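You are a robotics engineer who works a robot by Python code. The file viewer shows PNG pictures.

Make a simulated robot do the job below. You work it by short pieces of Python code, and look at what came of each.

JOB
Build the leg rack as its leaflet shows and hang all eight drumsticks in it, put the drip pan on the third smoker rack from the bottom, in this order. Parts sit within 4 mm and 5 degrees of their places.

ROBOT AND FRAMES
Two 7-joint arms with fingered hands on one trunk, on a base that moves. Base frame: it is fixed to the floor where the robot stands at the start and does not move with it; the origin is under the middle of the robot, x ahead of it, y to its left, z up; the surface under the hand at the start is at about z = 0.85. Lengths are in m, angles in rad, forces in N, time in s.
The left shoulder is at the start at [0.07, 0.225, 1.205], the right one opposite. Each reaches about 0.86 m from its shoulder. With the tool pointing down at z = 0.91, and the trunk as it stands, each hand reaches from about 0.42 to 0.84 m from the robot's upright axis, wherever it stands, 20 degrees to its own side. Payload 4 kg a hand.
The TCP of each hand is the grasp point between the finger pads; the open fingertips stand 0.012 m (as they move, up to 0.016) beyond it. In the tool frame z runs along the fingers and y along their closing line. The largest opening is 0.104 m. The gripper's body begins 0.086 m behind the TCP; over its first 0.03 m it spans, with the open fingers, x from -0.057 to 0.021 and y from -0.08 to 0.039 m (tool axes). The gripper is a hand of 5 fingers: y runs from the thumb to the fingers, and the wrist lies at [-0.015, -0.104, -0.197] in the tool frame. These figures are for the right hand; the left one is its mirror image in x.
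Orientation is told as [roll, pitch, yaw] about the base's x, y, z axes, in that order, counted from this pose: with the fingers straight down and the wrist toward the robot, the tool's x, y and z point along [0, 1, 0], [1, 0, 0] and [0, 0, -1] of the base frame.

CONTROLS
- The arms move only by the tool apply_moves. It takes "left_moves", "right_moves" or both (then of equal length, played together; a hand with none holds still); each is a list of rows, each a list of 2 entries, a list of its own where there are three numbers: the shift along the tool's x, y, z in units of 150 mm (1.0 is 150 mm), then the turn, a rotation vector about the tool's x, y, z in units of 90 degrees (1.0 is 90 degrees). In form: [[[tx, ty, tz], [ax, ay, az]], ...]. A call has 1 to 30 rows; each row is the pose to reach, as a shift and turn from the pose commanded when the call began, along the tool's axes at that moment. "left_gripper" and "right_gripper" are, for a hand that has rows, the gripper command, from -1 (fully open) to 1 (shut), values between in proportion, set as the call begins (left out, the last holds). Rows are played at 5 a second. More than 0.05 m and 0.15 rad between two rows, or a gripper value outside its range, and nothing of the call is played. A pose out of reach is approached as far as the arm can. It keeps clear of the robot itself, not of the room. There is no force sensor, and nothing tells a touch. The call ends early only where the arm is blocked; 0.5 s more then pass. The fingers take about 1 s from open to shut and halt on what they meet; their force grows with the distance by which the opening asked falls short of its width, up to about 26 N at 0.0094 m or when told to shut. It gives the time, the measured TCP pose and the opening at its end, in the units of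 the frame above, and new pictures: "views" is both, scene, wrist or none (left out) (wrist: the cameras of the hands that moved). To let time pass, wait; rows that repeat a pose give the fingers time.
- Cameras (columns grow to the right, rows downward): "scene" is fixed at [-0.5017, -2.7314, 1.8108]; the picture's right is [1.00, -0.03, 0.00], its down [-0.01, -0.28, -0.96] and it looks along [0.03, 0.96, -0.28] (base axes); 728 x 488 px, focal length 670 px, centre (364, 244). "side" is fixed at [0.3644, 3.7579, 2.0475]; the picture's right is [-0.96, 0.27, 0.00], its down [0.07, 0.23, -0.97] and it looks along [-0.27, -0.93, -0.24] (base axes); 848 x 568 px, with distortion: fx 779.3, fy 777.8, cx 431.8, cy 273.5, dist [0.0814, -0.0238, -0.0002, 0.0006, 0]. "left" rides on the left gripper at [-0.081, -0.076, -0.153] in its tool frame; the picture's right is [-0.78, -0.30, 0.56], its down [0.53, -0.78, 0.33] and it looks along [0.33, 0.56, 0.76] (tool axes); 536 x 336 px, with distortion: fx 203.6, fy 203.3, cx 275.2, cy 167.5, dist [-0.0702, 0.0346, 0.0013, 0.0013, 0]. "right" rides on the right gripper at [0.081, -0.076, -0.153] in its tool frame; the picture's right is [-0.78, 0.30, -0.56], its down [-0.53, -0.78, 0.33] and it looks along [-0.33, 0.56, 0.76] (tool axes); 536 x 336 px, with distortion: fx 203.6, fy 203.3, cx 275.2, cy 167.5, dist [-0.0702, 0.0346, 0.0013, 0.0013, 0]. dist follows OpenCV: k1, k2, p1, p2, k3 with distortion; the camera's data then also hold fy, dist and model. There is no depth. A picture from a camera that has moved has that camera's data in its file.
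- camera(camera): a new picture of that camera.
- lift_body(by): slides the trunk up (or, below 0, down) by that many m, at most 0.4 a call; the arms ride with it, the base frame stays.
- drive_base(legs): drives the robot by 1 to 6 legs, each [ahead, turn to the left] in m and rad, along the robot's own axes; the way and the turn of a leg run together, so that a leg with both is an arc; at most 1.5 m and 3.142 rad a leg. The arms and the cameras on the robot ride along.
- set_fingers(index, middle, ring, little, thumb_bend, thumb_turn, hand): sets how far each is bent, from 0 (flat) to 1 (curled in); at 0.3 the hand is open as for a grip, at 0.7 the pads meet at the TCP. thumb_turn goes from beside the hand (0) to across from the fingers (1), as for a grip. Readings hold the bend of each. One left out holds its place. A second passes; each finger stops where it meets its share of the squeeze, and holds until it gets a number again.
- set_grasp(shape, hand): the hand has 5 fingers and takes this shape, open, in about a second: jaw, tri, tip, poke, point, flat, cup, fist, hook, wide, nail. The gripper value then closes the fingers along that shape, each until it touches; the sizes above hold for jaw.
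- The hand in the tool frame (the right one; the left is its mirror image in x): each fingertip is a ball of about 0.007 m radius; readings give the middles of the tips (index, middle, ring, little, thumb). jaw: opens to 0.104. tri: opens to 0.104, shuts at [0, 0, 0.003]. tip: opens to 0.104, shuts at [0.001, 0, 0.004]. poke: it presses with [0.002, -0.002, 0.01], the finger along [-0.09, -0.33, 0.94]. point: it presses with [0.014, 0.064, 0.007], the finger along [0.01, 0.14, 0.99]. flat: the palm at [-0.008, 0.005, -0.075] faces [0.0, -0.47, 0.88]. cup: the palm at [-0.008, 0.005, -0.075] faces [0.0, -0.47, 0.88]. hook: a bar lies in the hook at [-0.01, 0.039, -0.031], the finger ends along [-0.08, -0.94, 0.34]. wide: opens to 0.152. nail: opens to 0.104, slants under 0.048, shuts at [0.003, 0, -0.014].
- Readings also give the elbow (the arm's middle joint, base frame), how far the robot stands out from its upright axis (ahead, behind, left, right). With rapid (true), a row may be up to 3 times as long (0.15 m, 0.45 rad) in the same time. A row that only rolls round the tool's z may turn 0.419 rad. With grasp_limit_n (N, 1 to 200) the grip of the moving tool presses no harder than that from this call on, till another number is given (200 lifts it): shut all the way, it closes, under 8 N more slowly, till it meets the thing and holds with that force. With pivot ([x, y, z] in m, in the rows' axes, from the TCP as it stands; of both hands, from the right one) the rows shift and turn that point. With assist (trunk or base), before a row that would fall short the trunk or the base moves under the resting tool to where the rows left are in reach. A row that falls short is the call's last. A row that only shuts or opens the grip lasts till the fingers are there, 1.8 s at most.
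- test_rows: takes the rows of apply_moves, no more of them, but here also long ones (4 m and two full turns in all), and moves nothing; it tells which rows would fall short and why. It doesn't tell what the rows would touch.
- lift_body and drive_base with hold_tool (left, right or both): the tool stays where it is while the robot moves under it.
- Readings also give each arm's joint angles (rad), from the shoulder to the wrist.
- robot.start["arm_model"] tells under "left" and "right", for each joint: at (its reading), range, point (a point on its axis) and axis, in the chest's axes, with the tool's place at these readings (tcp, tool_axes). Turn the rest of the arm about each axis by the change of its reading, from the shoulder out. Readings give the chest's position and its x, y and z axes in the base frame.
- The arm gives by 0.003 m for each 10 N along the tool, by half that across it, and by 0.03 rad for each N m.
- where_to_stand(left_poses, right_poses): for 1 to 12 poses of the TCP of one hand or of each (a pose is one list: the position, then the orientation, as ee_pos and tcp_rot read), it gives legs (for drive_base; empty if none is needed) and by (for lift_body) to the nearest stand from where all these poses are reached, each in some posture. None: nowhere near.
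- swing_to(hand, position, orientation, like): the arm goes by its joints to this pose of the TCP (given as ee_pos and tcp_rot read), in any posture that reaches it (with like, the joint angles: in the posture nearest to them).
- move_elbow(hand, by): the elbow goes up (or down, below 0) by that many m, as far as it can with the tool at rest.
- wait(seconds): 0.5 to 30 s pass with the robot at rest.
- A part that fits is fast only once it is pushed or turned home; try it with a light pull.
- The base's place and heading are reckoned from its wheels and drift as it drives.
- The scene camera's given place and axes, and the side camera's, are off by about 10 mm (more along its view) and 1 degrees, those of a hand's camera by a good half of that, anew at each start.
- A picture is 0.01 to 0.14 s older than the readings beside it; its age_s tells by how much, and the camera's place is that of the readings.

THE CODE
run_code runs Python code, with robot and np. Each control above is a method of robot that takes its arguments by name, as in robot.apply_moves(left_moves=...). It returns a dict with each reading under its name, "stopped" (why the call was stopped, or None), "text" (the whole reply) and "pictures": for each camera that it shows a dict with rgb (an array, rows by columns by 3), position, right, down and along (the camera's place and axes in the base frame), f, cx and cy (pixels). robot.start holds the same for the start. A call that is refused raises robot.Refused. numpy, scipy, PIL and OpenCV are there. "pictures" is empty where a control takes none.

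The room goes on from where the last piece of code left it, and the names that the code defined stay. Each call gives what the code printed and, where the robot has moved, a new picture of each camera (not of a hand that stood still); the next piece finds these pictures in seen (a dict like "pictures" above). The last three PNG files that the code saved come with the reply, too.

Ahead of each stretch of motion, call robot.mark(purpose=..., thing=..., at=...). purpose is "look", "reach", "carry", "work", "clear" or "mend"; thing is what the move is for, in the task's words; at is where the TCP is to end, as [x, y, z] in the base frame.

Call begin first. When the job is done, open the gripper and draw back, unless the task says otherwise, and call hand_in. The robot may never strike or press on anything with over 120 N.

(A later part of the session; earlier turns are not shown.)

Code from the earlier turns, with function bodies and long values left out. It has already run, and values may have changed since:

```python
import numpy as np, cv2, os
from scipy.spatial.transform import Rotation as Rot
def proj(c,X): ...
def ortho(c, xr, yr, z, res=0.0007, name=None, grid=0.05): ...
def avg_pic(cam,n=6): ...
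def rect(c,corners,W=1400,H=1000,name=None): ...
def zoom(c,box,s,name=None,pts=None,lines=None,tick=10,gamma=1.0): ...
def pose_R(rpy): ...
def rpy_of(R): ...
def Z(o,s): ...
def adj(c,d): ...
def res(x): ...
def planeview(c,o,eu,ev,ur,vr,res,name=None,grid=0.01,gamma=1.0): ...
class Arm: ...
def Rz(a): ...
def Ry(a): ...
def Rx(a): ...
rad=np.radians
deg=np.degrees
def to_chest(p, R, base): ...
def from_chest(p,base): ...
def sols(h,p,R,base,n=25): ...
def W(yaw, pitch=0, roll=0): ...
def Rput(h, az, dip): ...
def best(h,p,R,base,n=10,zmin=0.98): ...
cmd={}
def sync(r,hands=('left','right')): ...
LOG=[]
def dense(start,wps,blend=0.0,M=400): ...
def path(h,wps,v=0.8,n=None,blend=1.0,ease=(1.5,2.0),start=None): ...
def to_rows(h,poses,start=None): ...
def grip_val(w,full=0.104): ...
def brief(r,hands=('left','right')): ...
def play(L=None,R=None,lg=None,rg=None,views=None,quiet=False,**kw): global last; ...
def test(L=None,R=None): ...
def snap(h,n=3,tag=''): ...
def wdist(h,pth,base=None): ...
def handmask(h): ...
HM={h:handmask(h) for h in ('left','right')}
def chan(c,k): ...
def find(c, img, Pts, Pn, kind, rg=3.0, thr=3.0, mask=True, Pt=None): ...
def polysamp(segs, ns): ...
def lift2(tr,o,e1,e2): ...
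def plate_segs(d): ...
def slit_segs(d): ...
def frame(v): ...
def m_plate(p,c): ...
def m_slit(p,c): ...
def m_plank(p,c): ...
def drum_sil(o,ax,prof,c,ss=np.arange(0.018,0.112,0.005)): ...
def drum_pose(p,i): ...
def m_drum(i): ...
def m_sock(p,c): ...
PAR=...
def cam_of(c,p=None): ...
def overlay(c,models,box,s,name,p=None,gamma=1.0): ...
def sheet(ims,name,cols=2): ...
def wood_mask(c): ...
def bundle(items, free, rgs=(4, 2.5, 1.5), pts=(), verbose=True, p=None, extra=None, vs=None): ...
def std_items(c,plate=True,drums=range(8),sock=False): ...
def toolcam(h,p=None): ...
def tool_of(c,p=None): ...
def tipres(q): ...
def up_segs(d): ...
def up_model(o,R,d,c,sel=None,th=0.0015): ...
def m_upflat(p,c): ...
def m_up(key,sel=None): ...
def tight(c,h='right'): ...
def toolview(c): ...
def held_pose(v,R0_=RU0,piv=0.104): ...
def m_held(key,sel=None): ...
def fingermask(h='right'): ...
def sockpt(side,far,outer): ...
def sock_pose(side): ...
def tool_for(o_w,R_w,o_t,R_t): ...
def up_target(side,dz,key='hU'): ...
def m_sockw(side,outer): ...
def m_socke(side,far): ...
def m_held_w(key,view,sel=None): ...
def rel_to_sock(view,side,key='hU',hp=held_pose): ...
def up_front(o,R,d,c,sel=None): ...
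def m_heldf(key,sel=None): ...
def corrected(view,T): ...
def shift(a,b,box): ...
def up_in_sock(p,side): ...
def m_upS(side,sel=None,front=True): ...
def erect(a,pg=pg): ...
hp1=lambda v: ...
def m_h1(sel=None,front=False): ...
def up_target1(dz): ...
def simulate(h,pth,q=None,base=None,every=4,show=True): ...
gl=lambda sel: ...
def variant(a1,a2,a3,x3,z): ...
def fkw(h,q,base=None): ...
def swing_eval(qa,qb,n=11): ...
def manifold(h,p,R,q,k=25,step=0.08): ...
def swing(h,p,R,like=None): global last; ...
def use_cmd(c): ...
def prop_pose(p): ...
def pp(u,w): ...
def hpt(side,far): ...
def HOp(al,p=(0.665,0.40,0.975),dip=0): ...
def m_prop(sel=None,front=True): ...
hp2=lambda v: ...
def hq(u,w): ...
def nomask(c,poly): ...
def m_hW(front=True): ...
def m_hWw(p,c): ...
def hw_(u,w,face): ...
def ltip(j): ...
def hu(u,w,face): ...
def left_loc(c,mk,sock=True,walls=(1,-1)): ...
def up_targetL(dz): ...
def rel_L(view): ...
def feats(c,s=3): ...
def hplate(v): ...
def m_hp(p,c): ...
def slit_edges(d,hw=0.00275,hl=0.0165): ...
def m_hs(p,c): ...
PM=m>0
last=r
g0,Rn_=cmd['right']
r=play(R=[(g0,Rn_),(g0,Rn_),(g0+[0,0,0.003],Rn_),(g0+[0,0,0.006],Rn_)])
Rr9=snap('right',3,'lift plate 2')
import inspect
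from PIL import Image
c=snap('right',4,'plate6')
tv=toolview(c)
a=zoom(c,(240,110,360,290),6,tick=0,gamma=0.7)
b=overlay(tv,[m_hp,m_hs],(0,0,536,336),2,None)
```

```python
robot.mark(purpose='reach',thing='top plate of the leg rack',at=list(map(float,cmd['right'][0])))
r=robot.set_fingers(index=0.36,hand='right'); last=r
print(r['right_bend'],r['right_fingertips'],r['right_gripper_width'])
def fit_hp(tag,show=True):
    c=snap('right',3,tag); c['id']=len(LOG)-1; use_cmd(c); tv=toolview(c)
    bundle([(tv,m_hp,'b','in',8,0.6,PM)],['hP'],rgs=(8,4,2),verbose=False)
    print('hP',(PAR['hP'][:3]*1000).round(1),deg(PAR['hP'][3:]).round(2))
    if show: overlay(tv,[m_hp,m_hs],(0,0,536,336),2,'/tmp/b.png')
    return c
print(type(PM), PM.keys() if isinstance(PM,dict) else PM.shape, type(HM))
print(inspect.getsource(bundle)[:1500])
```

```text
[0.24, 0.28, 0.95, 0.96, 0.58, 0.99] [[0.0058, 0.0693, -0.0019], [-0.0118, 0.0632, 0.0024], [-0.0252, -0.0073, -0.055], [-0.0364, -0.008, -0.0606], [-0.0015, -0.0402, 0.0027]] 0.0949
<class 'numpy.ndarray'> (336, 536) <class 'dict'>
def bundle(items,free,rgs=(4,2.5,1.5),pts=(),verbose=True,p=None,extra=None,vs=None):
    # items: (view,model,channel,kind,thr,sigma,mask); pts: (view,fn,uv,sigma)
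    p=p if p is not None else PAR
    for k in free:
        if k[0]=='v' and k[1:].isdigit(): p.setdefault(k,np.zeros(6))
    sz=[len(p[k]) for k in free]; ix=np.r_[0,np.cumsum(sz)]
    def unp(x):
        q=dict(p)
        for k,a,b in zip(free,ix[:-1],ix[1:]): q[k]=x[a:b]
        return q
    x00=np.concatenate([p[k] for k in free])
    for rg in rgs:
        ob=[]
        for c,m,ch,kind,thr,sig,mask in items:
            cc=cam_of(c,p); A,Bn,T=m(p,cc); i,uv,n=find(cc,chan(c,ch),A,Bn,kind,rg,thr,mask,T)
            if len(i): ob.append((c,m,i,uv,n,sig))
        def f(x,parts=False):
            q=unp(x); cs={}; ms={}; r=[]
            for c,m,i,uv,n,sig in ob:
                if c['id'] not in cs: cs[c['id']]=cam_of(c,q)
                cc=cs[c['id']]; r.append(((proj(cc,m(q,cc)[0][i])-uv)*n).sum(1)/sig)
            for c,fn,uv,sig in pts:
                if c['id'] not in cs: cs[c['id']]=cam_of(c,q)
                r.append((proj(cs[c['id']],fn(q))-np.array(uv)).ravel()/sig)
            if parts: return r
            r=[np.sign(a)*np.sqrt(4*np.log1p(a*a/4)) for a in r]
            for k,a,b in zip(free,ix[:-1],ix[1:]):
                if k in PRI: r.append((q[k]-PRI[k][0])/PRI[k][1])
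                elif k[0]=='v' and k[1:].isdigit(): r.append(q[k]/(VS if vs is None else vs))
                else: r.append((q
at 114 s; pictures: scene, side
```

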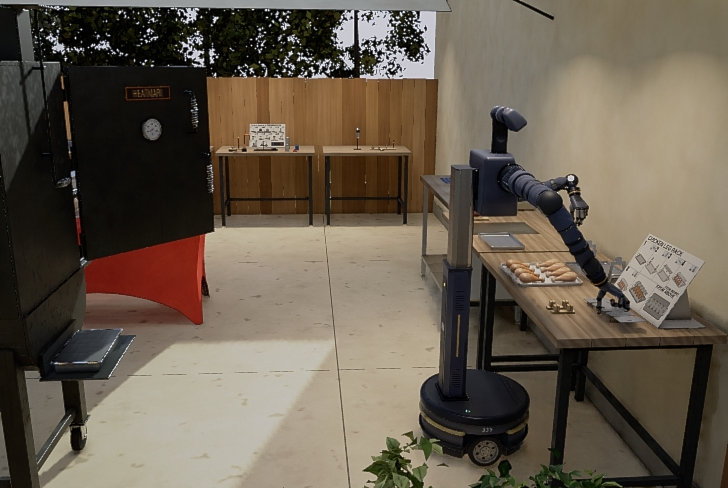

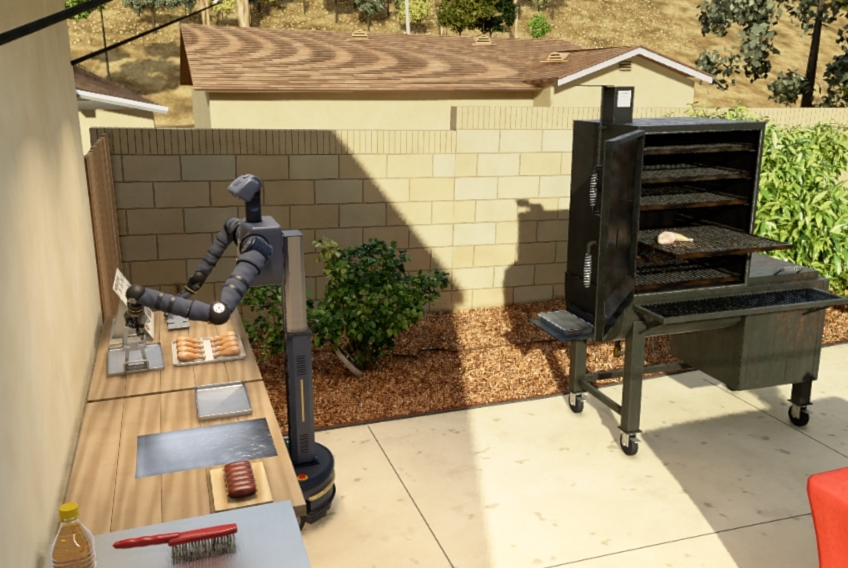

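```python
c=fit_hp('plate6b')
zoom(c,(240,110,360,290),6,'/tmp/a.png',tick=0,gamma=0.7)
print(r['text'][-900:])
```

```text
hP [ -3.8  12.8 -11.8] [ 0.36 -4.58 -0.31]
.0038], [0.0243, -0.0065, -0.0565], [0.037, -0.009, -0.0623], [0.0, -0.0225, 0.003]]
left_joint angles: [0.698, 0.672, -0.417, 1.459, 1.419, -1.62, -1.075]
left_elbow: [0.3634, 0.7036, 1.1528]
right_ee_pos: [0.5387, -0.2391, 0.8696]
right_tcp_rot: [0.004, -0.003, 0.057]
right_gripper_width: 0.0949
right_shape: fingers
right_bend: [0.24, 0.28, 0.95, 0.96, 0.58, 0.99]
right_fingertips: [[0.0058, 0.0693, -0.0019], [-0.0118, 0.0632, 0.0024], [-0.0252, -0.0073, -0.055], [-0.0364, -0.008, -0.0606], [-0.0015, -0.0402, 0.0027]]
right_joint angles: [0.808, 1.529, -1.744, 1.621, -0.138, -0.087, 1.716]
right_elbow: [0.2514, -0.2793, 1.3141]
trunk travel left (down, up): [-0.837, 0.103]
robot x, y, heading: [0.1272, 0.2723, 0.049]
stands out: [0.607, 0.27, 0.499, 0.609]
chest position: [0.1325, 0.2692, 1.3418]
chest axes: [[0.9986, 0.0523, -0.0003], [-0.0523, 0.9986, 0.0005], [0.0004, -0.0004, 1.0]]
at 114 s; pictures: b.png, a.png
```

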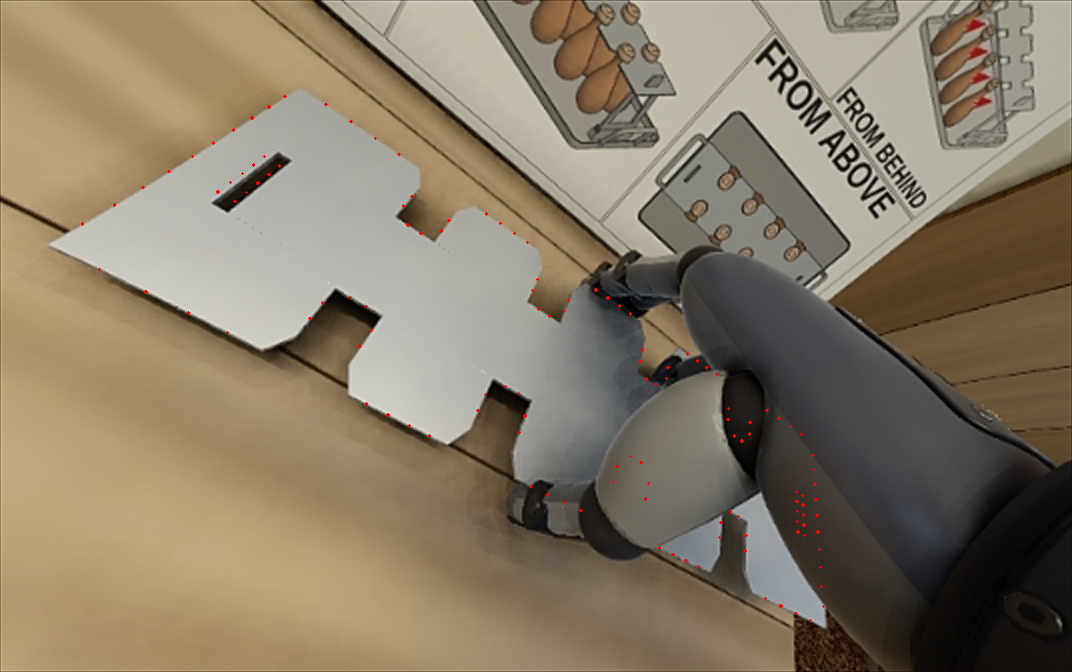

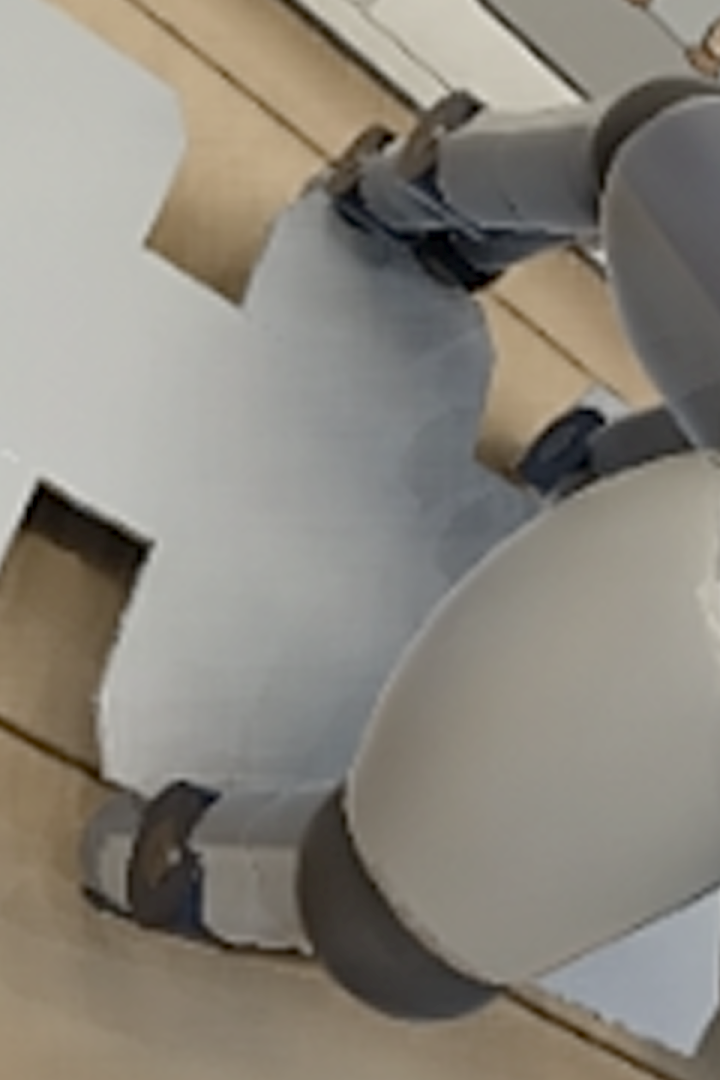

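```python
p0,R0_=cmd['right']
robot.mark(purpose='carry',thing='top plate of the leg rack',at=[0.70,0.303,0.957])
r=play(R=[(p0+[0,0,d],R0_) for d in (0.002,0.005,0.008,0.010)])
print(r['right_bend'],r['right_fingertips'])
c=fit_hp('plate16')
```

```text
t 114.9 stopped None chest [0.1326, 0.2692, 1.3418] base [0.1272, 0.2723, 0.049]
  right pos [0.5392, -0.2385, 0.8789] err mm [-0.1  1.7 -1.4] deg [ 0.2 -0.   0.1] w 0.0972 q [0.895, 1.553, -1.808, 1.651, 0.119, -0.094, 1.456] elb [0.2458, -0.2823, 1.3245]
[0.26, 0.3, 0.95, 0.96, 0.43, 0.99] [[0.007, 0.065, 0.0002], [-0.0125, 0.0594, 0.0023], [-0.0252, -0.0073, -0.055], [-0.0364, -0.008, -0.0606], [-0.0011, -0.0464, 0.0038]]
hP [-4.9 14.7 -2.9] [-2.36  1.3  -0.67]
at 115 s; pictures: scene, right, side, b.png
```

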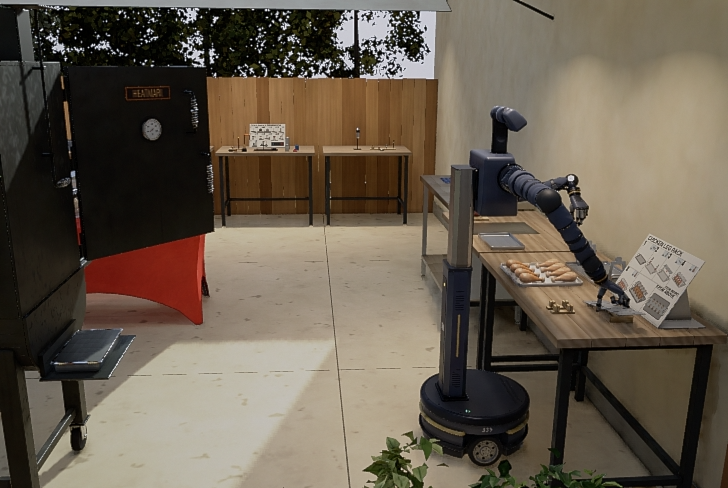

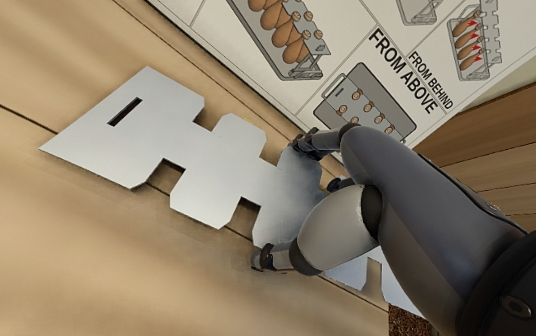

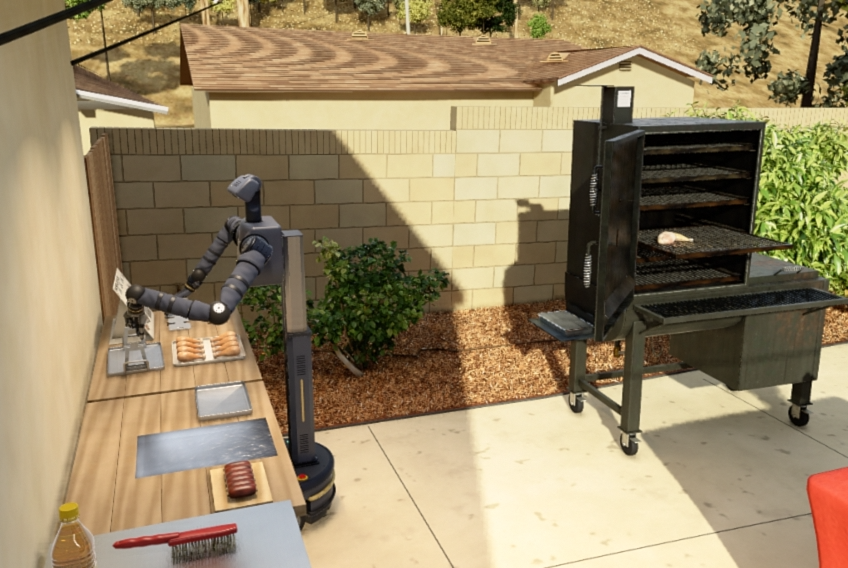

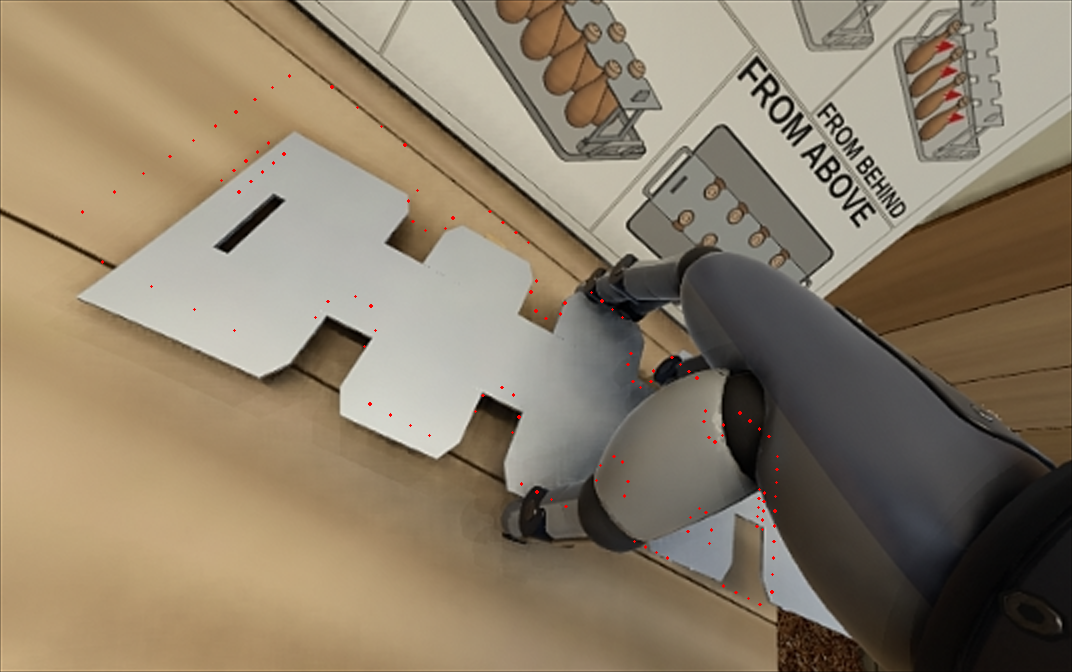

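```python
tv=toolview(c)
def m_hp_all(p,cc): return m_hp(p,cc)
def hp_pt(u,v):
    def f(p): o,R=hplate(p['hP']); return o+R[:,0]*u+R[:,1]*v
    return f
PAR['hP']=np.array([-0.004,0.011,-0.010,0,rad(-11),0])
print([proj(cam_of(tv),hp_pt(a,b)(PAR)) for a,b in ((0.05,0.165),(-0.05,0.165))])
bundle([],['hP'],rgs=(1,),pts=[(tv,hp_pt(0.05,0.165),(147.3,65.5),0.7),(tv,hp_pt(-0.05,0.165),(38.7,148.7),0.7),(tv,hp_pt(-0.0202,0.032+0.009),(241,197),0.7),(tv,hp_pt(-0.0202,0.096+0.009),(163,158),0.7),(tv,hp_pt(0.0202,0.096+0.009),(192.5,121.5),0.7),(tv,hp_pt(0.0202,0.032-0.009),(276.5,166.5),0.7),(tv,hp_pt(-0.0202,-0.096+0.009),(367,256.5),1)])
bundle([(tv,m_hp,'b','in',8,0.6,PM)],['hP'],rgs=(3,2),verbose=True)
print('hP',(PAR['hP'][:3]*1000).round(1),deg(PAR['hP'][3:]).round(2))
overlay(tv,[m_hp,m_hs],(0,0,536,336),2,'/tmp/b.png')
zoom(c,(240,110,360,290),6,'/tmp/a.png',tick=0,gamma=0.7)
o,Rp=hplate(PAR['hP']); p,R=cmd['right']; 
for u,v in ((0,0.165),(0,0.1),(0,0),(0,-0.165)): print(v,p+[0,0,-0.0012]+R@(o+Rp[:,0]*u+Rp[:,1]*v))
print(PAR['plate'],g0)
```

```text
[array([150.2404,  63.5322]), array([ 41.6972, 142.5563])]
{} [array([ 0., -0.]), array([-0.1,  0.1]), array([ 0.1, -0.5]), array([ 0.5, -0. ]), array([-0.4, -0.1]), array([-0.1,  0.2]), array([-0.1,  0.5])]
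hP [-0.0043  0.0089 -0.0096 -0.0157 -0.1946 -0.0109] sd [0.4 0.5 0.7 9.5 5.9 3.4]
{1048: (62, 0.08)} []
hP [-0.0037  0.0091 -0.0099 -0.0076 -0.1956 -0.0114] sd [0.1 0.1 0.2 4.  2.  1.2]
hP [-3.7  9.1 -9.9] [ -0.43 -11.2   -0.65]
0.165 [ 0.538  -0.0818  0.857 ]
0.1 [ 0.5422 -0.1455  0.8696]
0 [ 0.5486 -0.2433  0.889 ]
-0.165 [ 0.5592 -0.4048  0.9211]
[ 0.5474 -0.2387  0.8749  0.0483] [ 0.5393 -0.2402  0.8643]
at 115 s; pictures: b.png, a.png
```

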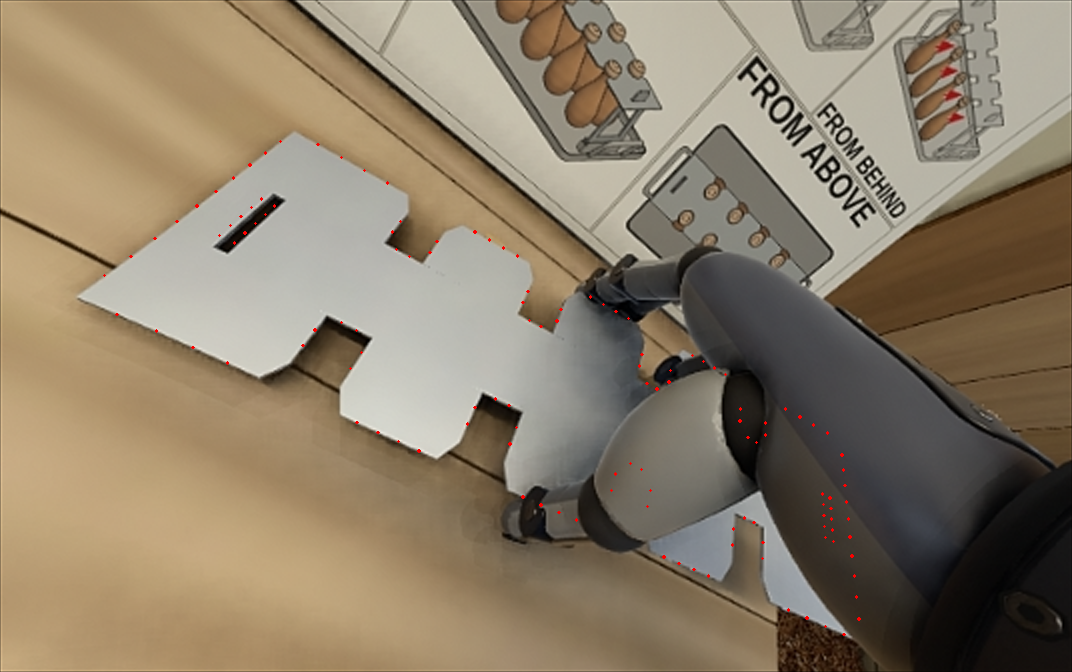

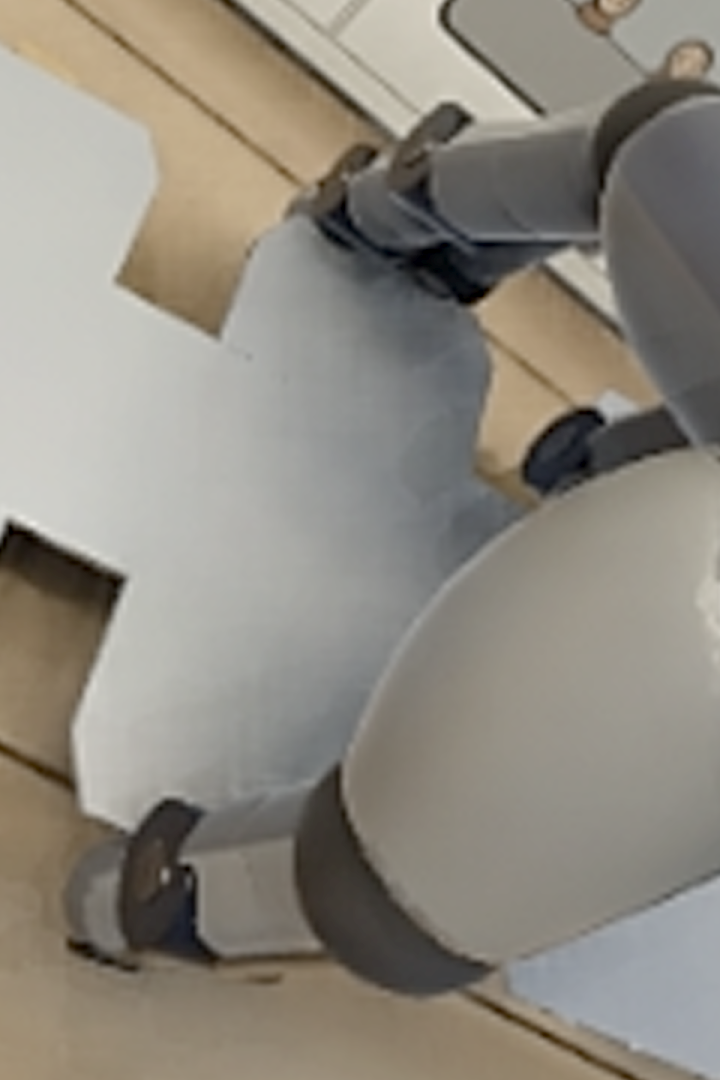

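```python
robot.mark(purpose='mend',thing='top plate of the leg rack',at=list(map(float,cmd['right'][0])))
r=robot.set_fingers(little=0.76,hand='right'); last=r
print(r['right_bend'],r['right_fingertips'],r['right_gripper_width'])
def fit_hp(tag,show=True,c=None,tilts=range(-14,15,2)):
    if c is None: c=snap('right',3,tag); c['id']=len(LOG)-1; use_cmd(c)
    tv=toolview(c); cc=cam_of(tv); bestv=None; ch=chan(tv,'b')
    base=PAR['hP'].copy()
    for t in tilts:
        q=dict(PAR); q['hP']=base.copy(); q['hP'][4]=rad(t)
        try: bundle([(tv,m_hp,'b','in',8,0.6,PM)],['hP'],rgs=(6,3),verbose=False,p=q)
        except Exception: continue
        A,Bn,T=m_hp(q,cc); i,uv,n=find(cc,ch,A,Bn,'in',2,8,PM,T)
        sc=int((np.abs(((proj(cc,A[i])-uv)*n).sum(1))<0.5).sum()) if len(i) else 0
        if bestv is None or sc>bestv[0]: bestv=(sc,q['hP'].copy())
    PAR['hP']=bestv[1]; bundle([(tv,m_hp,'b','in',8,0.6,PM)],['hP'],rgs=(2,),verbose=False)
    print('hP',bestv[0],(PAR['hP'][:3]*1000).round(1),deg(PAR['hP'][3:]).round(2))
    if show: overlay(tv,[m_hp,m_hs],(0,0,536,336),2,'/tmp/b.png')
    return c
c=fit_hp('plate_l')
```

```text
[0.26, 0.3, 0.95, 0.89, 0.44, 0.99] [[0.007, 0.065, 0.0002], [-0.0125, 0.0594, 0.0023], [-0.0252, -0.0073, -0.055], [-0.035, -0.0078, -0.0499], [-0.0011, -0.0464, 0.0038]] 0.0968
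hP 62 [-3.8  9.2 -9.8] [ -0.5  -11.29  -0.72]
at 116 s; pictures: scene, side, b.png
```

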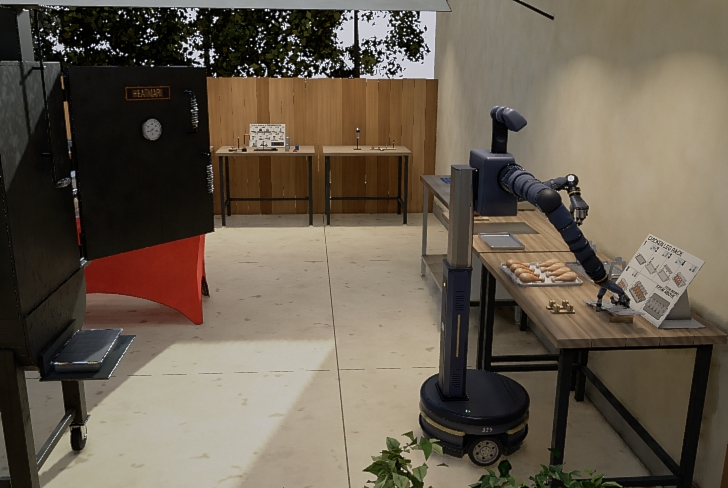

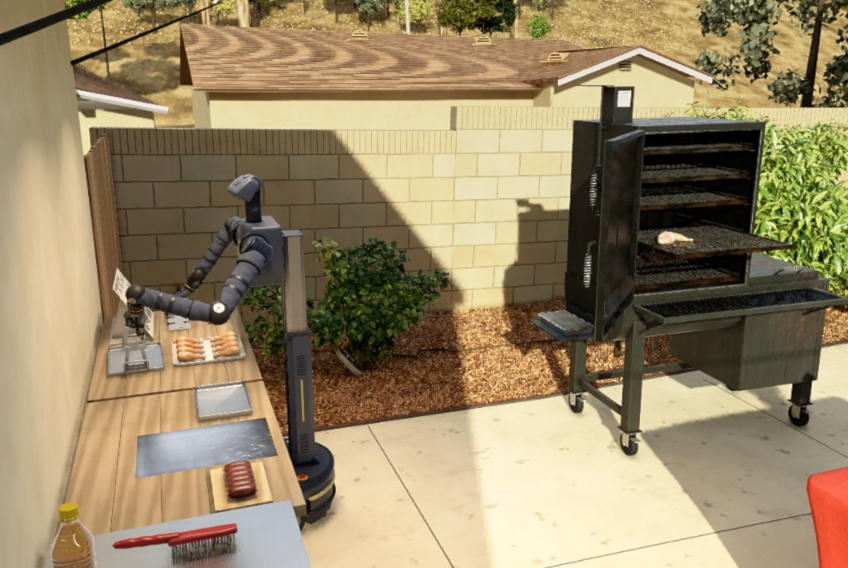

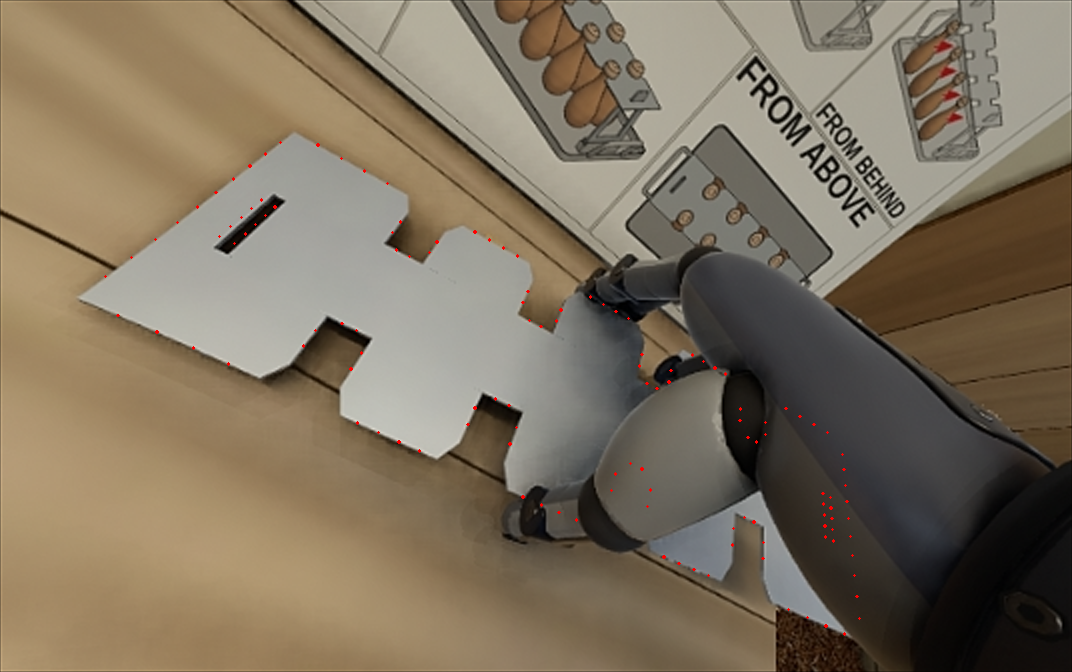

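```python
r=robot.wait(seconds=0.5); last=r
print(r['right_bend'],r['right_fingertips'],r['right_gripper_width'])
```

```text
[0.26, 0.3, 0.95, 0.89, 0.44, 0.99] [[0.007, 0.065, 0.0002], [-0.0125, 0.0594, 0.0023], [-0.0252, -0.0073, -0.055], [-0.0349, -0.0092, -0.0486], [-0.0011, -0.0464, 0.0038]] 0.0968
at 116 s; pictures: scene, side
```

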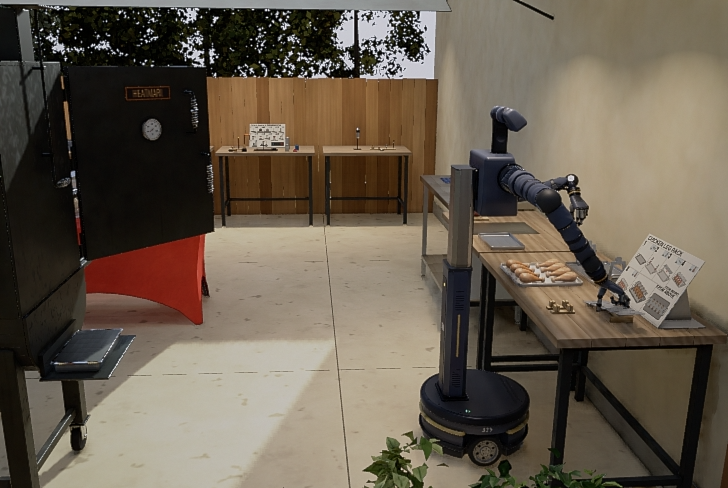

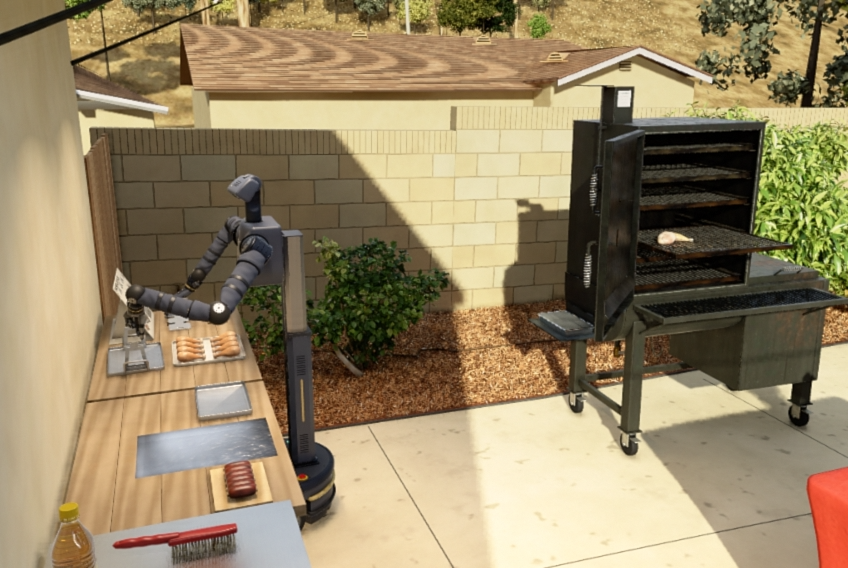

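```python
r=robot.set_fingers(ring=0.82,little=0.76,hand='right'); last=r
print(r['right_bend'],r['right_fingertips'],r['right_gripper_width'])
c=fit_hp('plate_l2')
```

```text
[0.26, 0.3, 0.9, 0.85, 0.44, 0.99] [[0.007, 0.065, 0.0002], [-0.0125, 0.0594, 0.0023], [-0.0234, -0.012, -0.0449], [-0.035, -0.0099, -0.0401], [-0.0011, -0.0464, 0.0038]] 0.0968
hP 60 [-3.8  9.2 -9.8] [ -0.49 -11.29  -0.71]
at 117 s; pictures: scene, side, b.png
```

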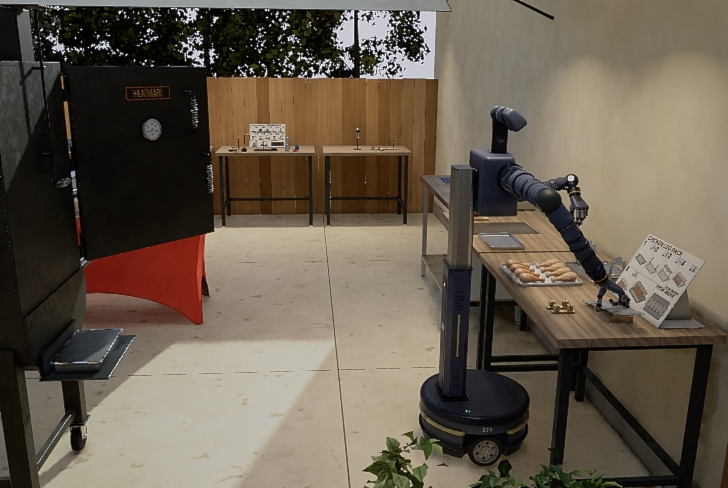

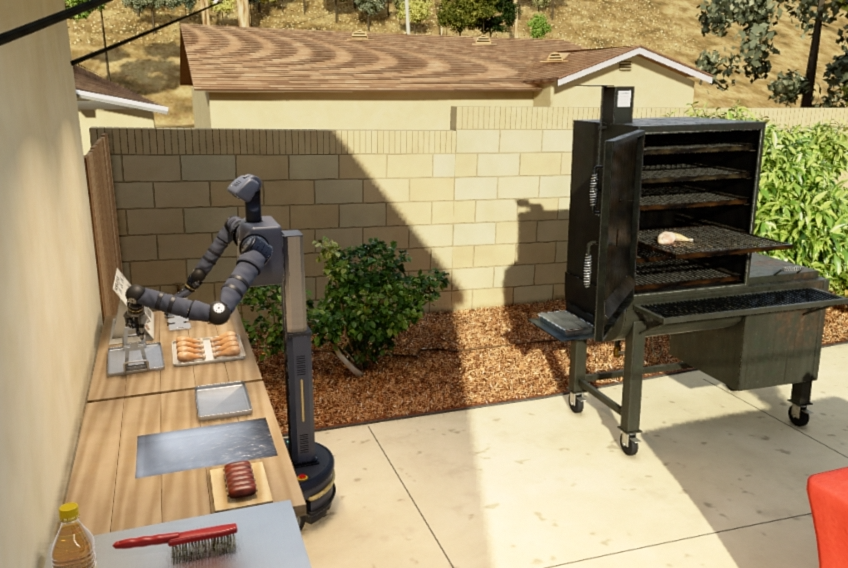

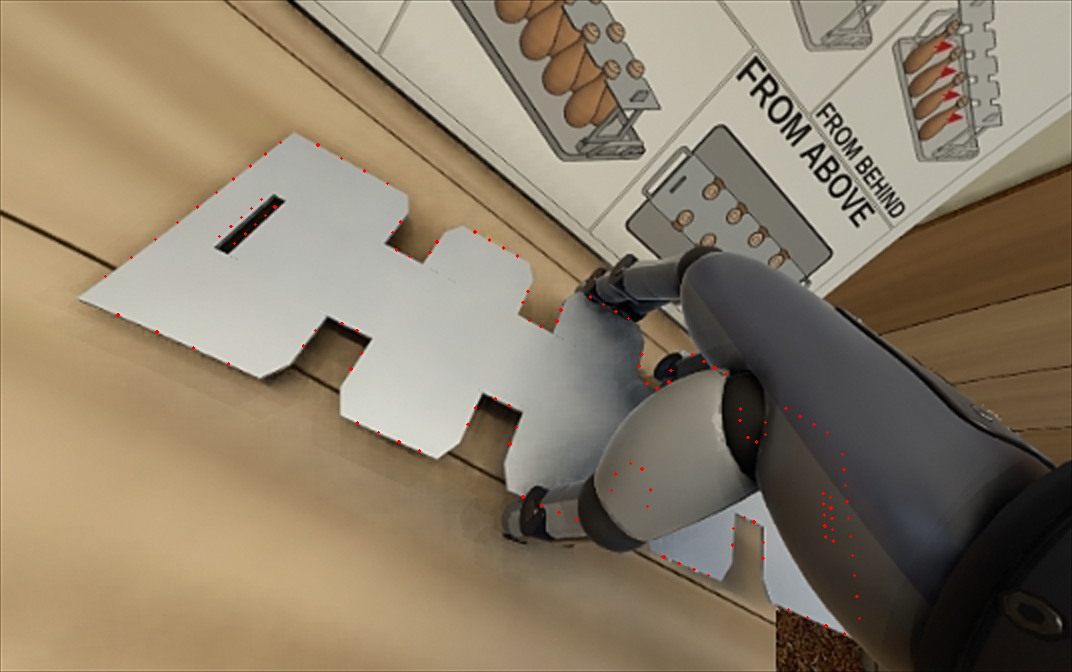

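```python
r=robot.set_fingers(ring=0.79,little=0.70,hand='right'); last=r
print(r['time_s'],r['right_bend'],r['right_fingertips'],r['right_gripper_width'])
c=fit_hp('plate_l3',show=False)
print(r['text'][:400])
```

```text
118.1 [0.26, 0.3, 0.84, 0.79, 0.44, 0.99] [[0.007, 0.065, 0.0002], [-0.0125, 0.0594, 0.0023], [-0.0235, -0.0119, -0.0314], [-0.0379, -0.0056, -0.0285], [-0.0011, -0.0464, 0.0038]] 0.0968
hP 62 [-3.8  9.2 -9.8] [ -0.48 -11.28  -0.72]
time_s: 118.1
left_ee_pos: [0.6597, 0.5531, 1.0429]
left_tcp_rot: [0.001, 0.002, -1.401]
left_gripper_width: 0.0291
left_shape: tri
left_bend: [0.58, 0.59, 0.95, 0.97, 0.59, 1.0]
left_fingertips: [[-0.0079, 0.0214, 0.0038], [0.0091, 0.0214, 0.0038], [0.0243, -0.0065, -0.0565], [0.037, -0.009, -0.0623], [0.0, -0.0225, 0.003]]
left_joint angles: [0.698, 0.672, -0.417, 1.459, 1.419, -1.62, -1.075]
le
at 118 s; pictures: scene, side
```

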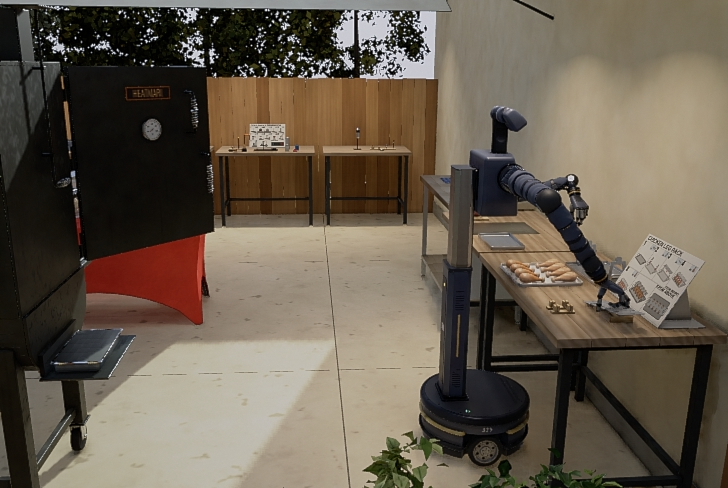

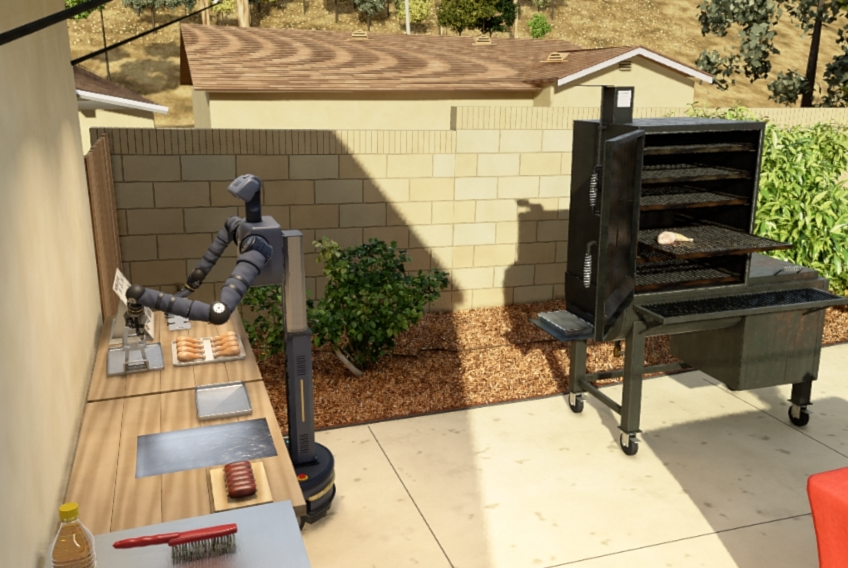

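```python
r=robot.set_fingers(ring=0.80,little=0.70,hand='right'); last=r
print(r['time_s'],r['right_bend'],r['right_fingertips'],r['right_gripper_width'])
c=fit_hp('plate_l4')
```

```text
119.0 [0.26, 0.3, 0.8, 0.75, 0.44, 0.99] [[0.007, 0.065, 0.0002], [-0.0121, 0.0602, 0.002], [-0.0245, -0.0122, -0.0211], [-0.038, -0.0003, -0.0196], [-0.0011, -0.0464, 0.0038]] 0.0968
hP 62 [-3.9  9.2 -9.4] [-0.66 -8.98 -0.86]
at 119 s; pictures: scene, side, b.png
```

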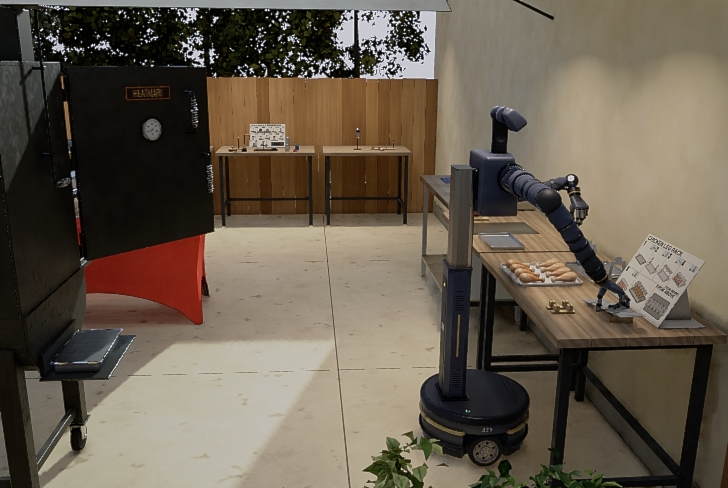

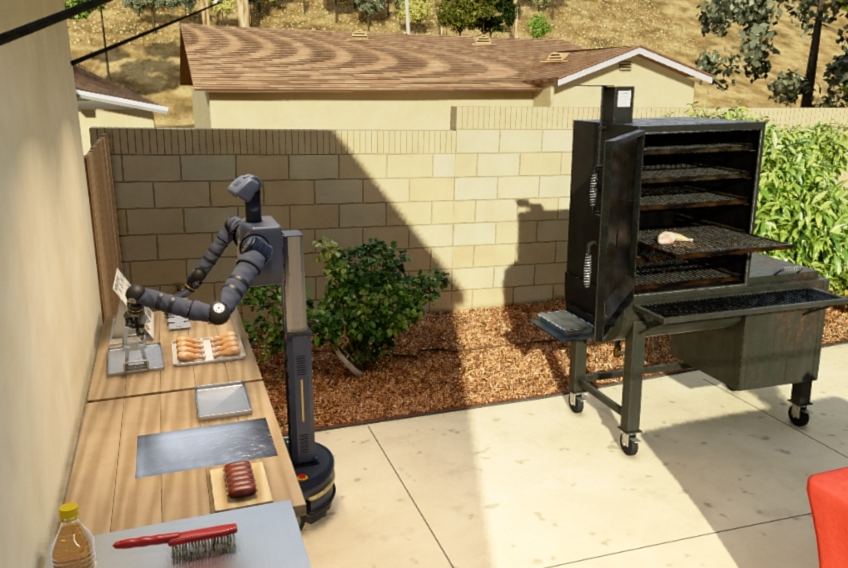

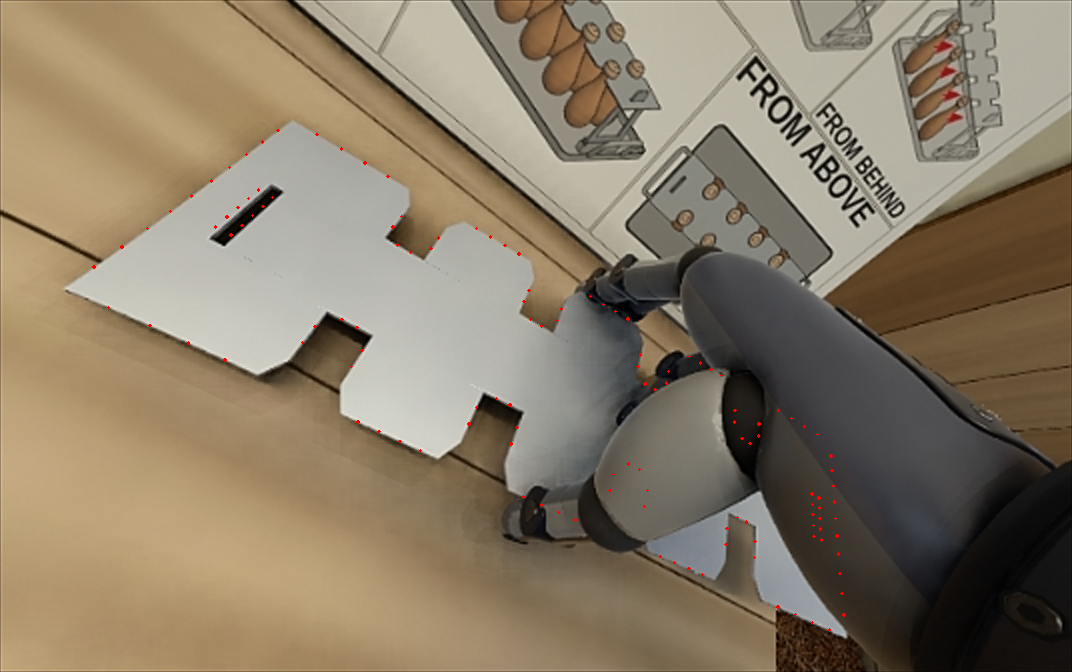

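```python
def plate_tool(o_w,yaw,off=(0,0,-0.0012)):
    o,Rp=hplate(PAR['hP']); p,R=tool_for(np.array(o_w,float),Rz(yaw),o,Rp); return p-np.array(off),R
def plate_world(pose=None,off=(0,0,-0.0012)):
    p,R=pose or cmd['right']; o,Rp=hplate(PAR['hP']); return p+off+R@o,R@Rp
o,Rw=plate_world(); print(o,deg(Rot.from_matrix(Rw).as_rotvec()))
w1=plate_tool((o[0],o[1],0.925),rad(3.5))
w2=plate_tool((0.585,-0.10,1.0),rad(4.5)); w3=plate_tool((0.64,0.20,1.01),PAR['pan'][3]); w4=plate_tool((0.7085,0.3015,1.003),PAR['pan'][3])
P1=path('right',[w1],n=7)
P2=path('right',[w2,w3,w4],v=0.6,start=w1,ease=(3,4))
print(len(P1),len(P2)); simulate('right',P1+P2,every=3); print(wdist('right',P1+P2).round(2))
print(test(R=P1+P2)[:300])
```

```text
[ 0.5488 -0.2436  0.8885] [-8.959  -0.9095  3.9967]
7 24
0 [ 0.91  1.56 -1.82  1.65  0.22 -0.08  1.36] dq 0.08 e 0.0 elb [ 0.25 -0.28  1.32]
3 [ 0.83  1.61 -1.69  1.65  2.   -0.08 -0.37] dq 0.54 e 0.0 elb [ 0.24 -0.28  1.33]
6 [ 0.94  1.63 -1.76  1.64  2.36 -0.16 -0.7 ] dq 0.02 e 0.0 elb [ 0.23 -0.28  1.34]
9 [ 0.75  1.65 -1.52  1.77  1.58 -0.16  0.11] dq 0.45 e 0.0 elb [ 0.23 -0.28  1.35]
12 [ 0.83  1.63 -1.45  1.99  0.95 -0.38  0.79] dq 0.12 e 0.0 elb [ 0.23 -0.28  1.34]
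15 [ 0.89  1.49 -1.41  2.13  0.74 -0.64  1.07] dq 0.09 e 0.0 elb [ 0.27 -0.28  1.32]
18 [ 0.91  1.26 -1.38  2.19  0.61 -0.89  1.24] dq 0.09 e 0.0 elb [ 0.33 -0.26  1.27]
21 [ 0.95  0.99 -1.37  2.16  0.55 -1.12  1.34] dq 0.09 e 0.0 elb [ 0.39 -0.21  1.23]
24 [ 0.99  0.71 -1.38  2.03  0.52 -1.27  1.39] dq 0.09 e 0.0 elb [ 0.45 -0.14  1.2 ]
27 [ 1.04  0.46 -1.39  1.77  0.53 -1.27  1.37] dq 0.09 e 0.0 elb [ 0.48 -0.07  1.19]
30 [ 1.06  0.37 -1.39  1.65  0.54 -1.26  1.35] dq 0.01 e 0.0 elb [ 0.5  -0.04  1.19]
[0.47 0.47 0.47 0.47 0.47 0.47 0.47 0.46 0.45 0.44 0.42 0.4  0.38 0.37 0.36 0.35 0.34 0.33 0.33 0.33 0.34 0.34 0.35 0.36 0.37 0.39 0.42 0.44 0.45
 0.46 0.46]
every row is in reach
right fingertips at the last pose, as now bent (base frame): [[0.763, 0.318, 0.996], [0.759, 0.299, 0.991], [0.689, 0.278, 1.013], [0.702, 0.266, 1.009], [0.653, 0.302, 0.992]]
at 119 s; pictures: scene, side
```

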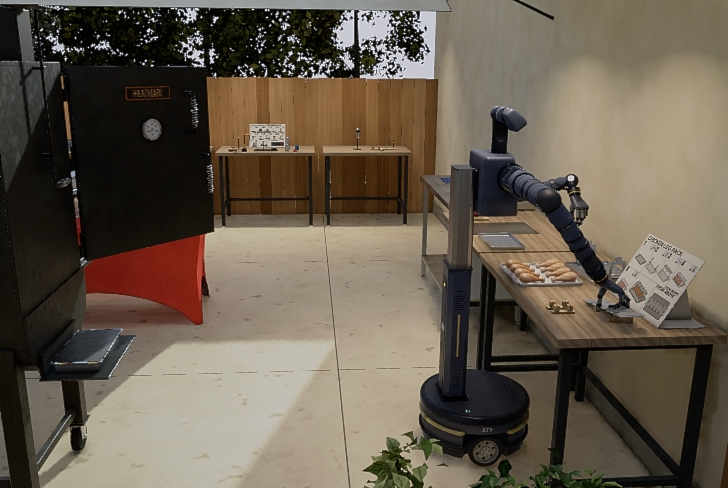

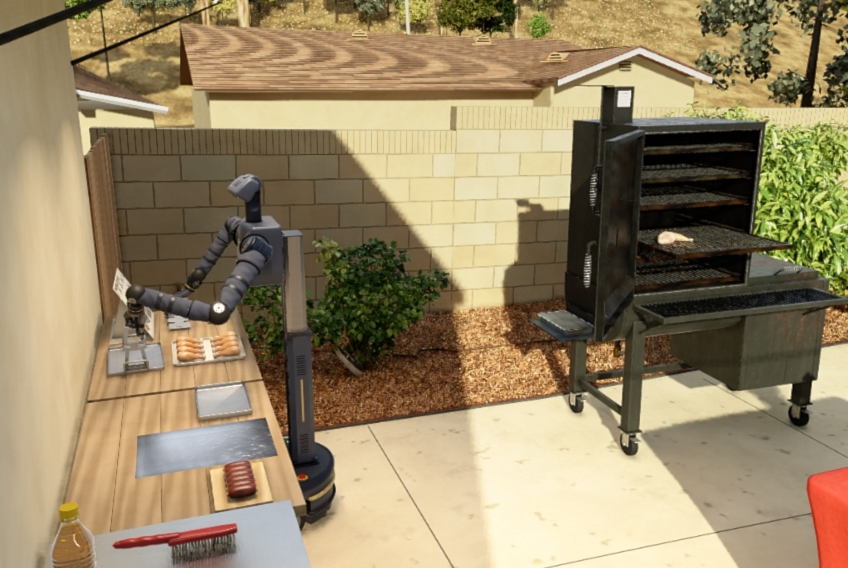

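```python
p0,R0_=cmd['right']
P1=path('right',[(p0+[0,0.0,0.02],R0_),(p0+[0.003,0.015,0.04],R0_)],n=6,ease=(2,2))
simulate('right',P1,every=2)
robot.mark(purpose='carry',thing='top plate of the leg rack',at=[0.70,0.303,0.957])
r=play(R=P1)
print(r['right_bend'],r['right_fingertips'])
c=fit_hp('plate_up')
```

```text
0 [ 0.91  1.56 -1.82  1.66  0.2  -0.1   1.37] dq 0.07 e 0.0 elb [ 0.24 -0.28  1.32]
2 [ 0.91  1.61 -1.77  1.72  0.55 -0.13  1.01] dq 0.17 e 0.0 elb [ 0.23 -0.28  1.33]
4 [ 0.9   1.64 -1.72  1.78  0.66 -0.18  0.9 ] dq 0.03 e 0.0 elb [ 0.23 -0.28  1.34]
5 [ 0.9   1.64 -1.71  1.79  0.67 -0.19  0.9 ] dq 0.01 e 0.0 elb [ 0.23 -0.28  1.34]
t 120.5 stopped None chest [0.1326, 0.2692, 1.3418] base [0.1272, 0.2723, 0.049]
  right pos [0.5423, -0.2248, 0.9215] err mm [-0.   0.4  1.2] deg [ 0.2 -0.   0.1] w 0.0969 q [0.857, 1.639, -1.665, 1.784, 0.688, -0.183, 0.883] elb [0.2263, -0.2835, 1.3441]
[0.26, 0.3, 0.8, 0.75, 0.44, 0.99] [[0.007, 0.065, 0.0002], [-0.0121, 0.0602, 0.002], [-0.0243, -0.0111, -0.0213], [-0.038, -0.0003, -0.0196], [-0.0011, -0.0464, 0.0038]]
hP 63 [-3.9  9.3 -9.2] [-0.76 -8.58 -0.83]
at 121 s; pictures: scene, right, side, b.png
```

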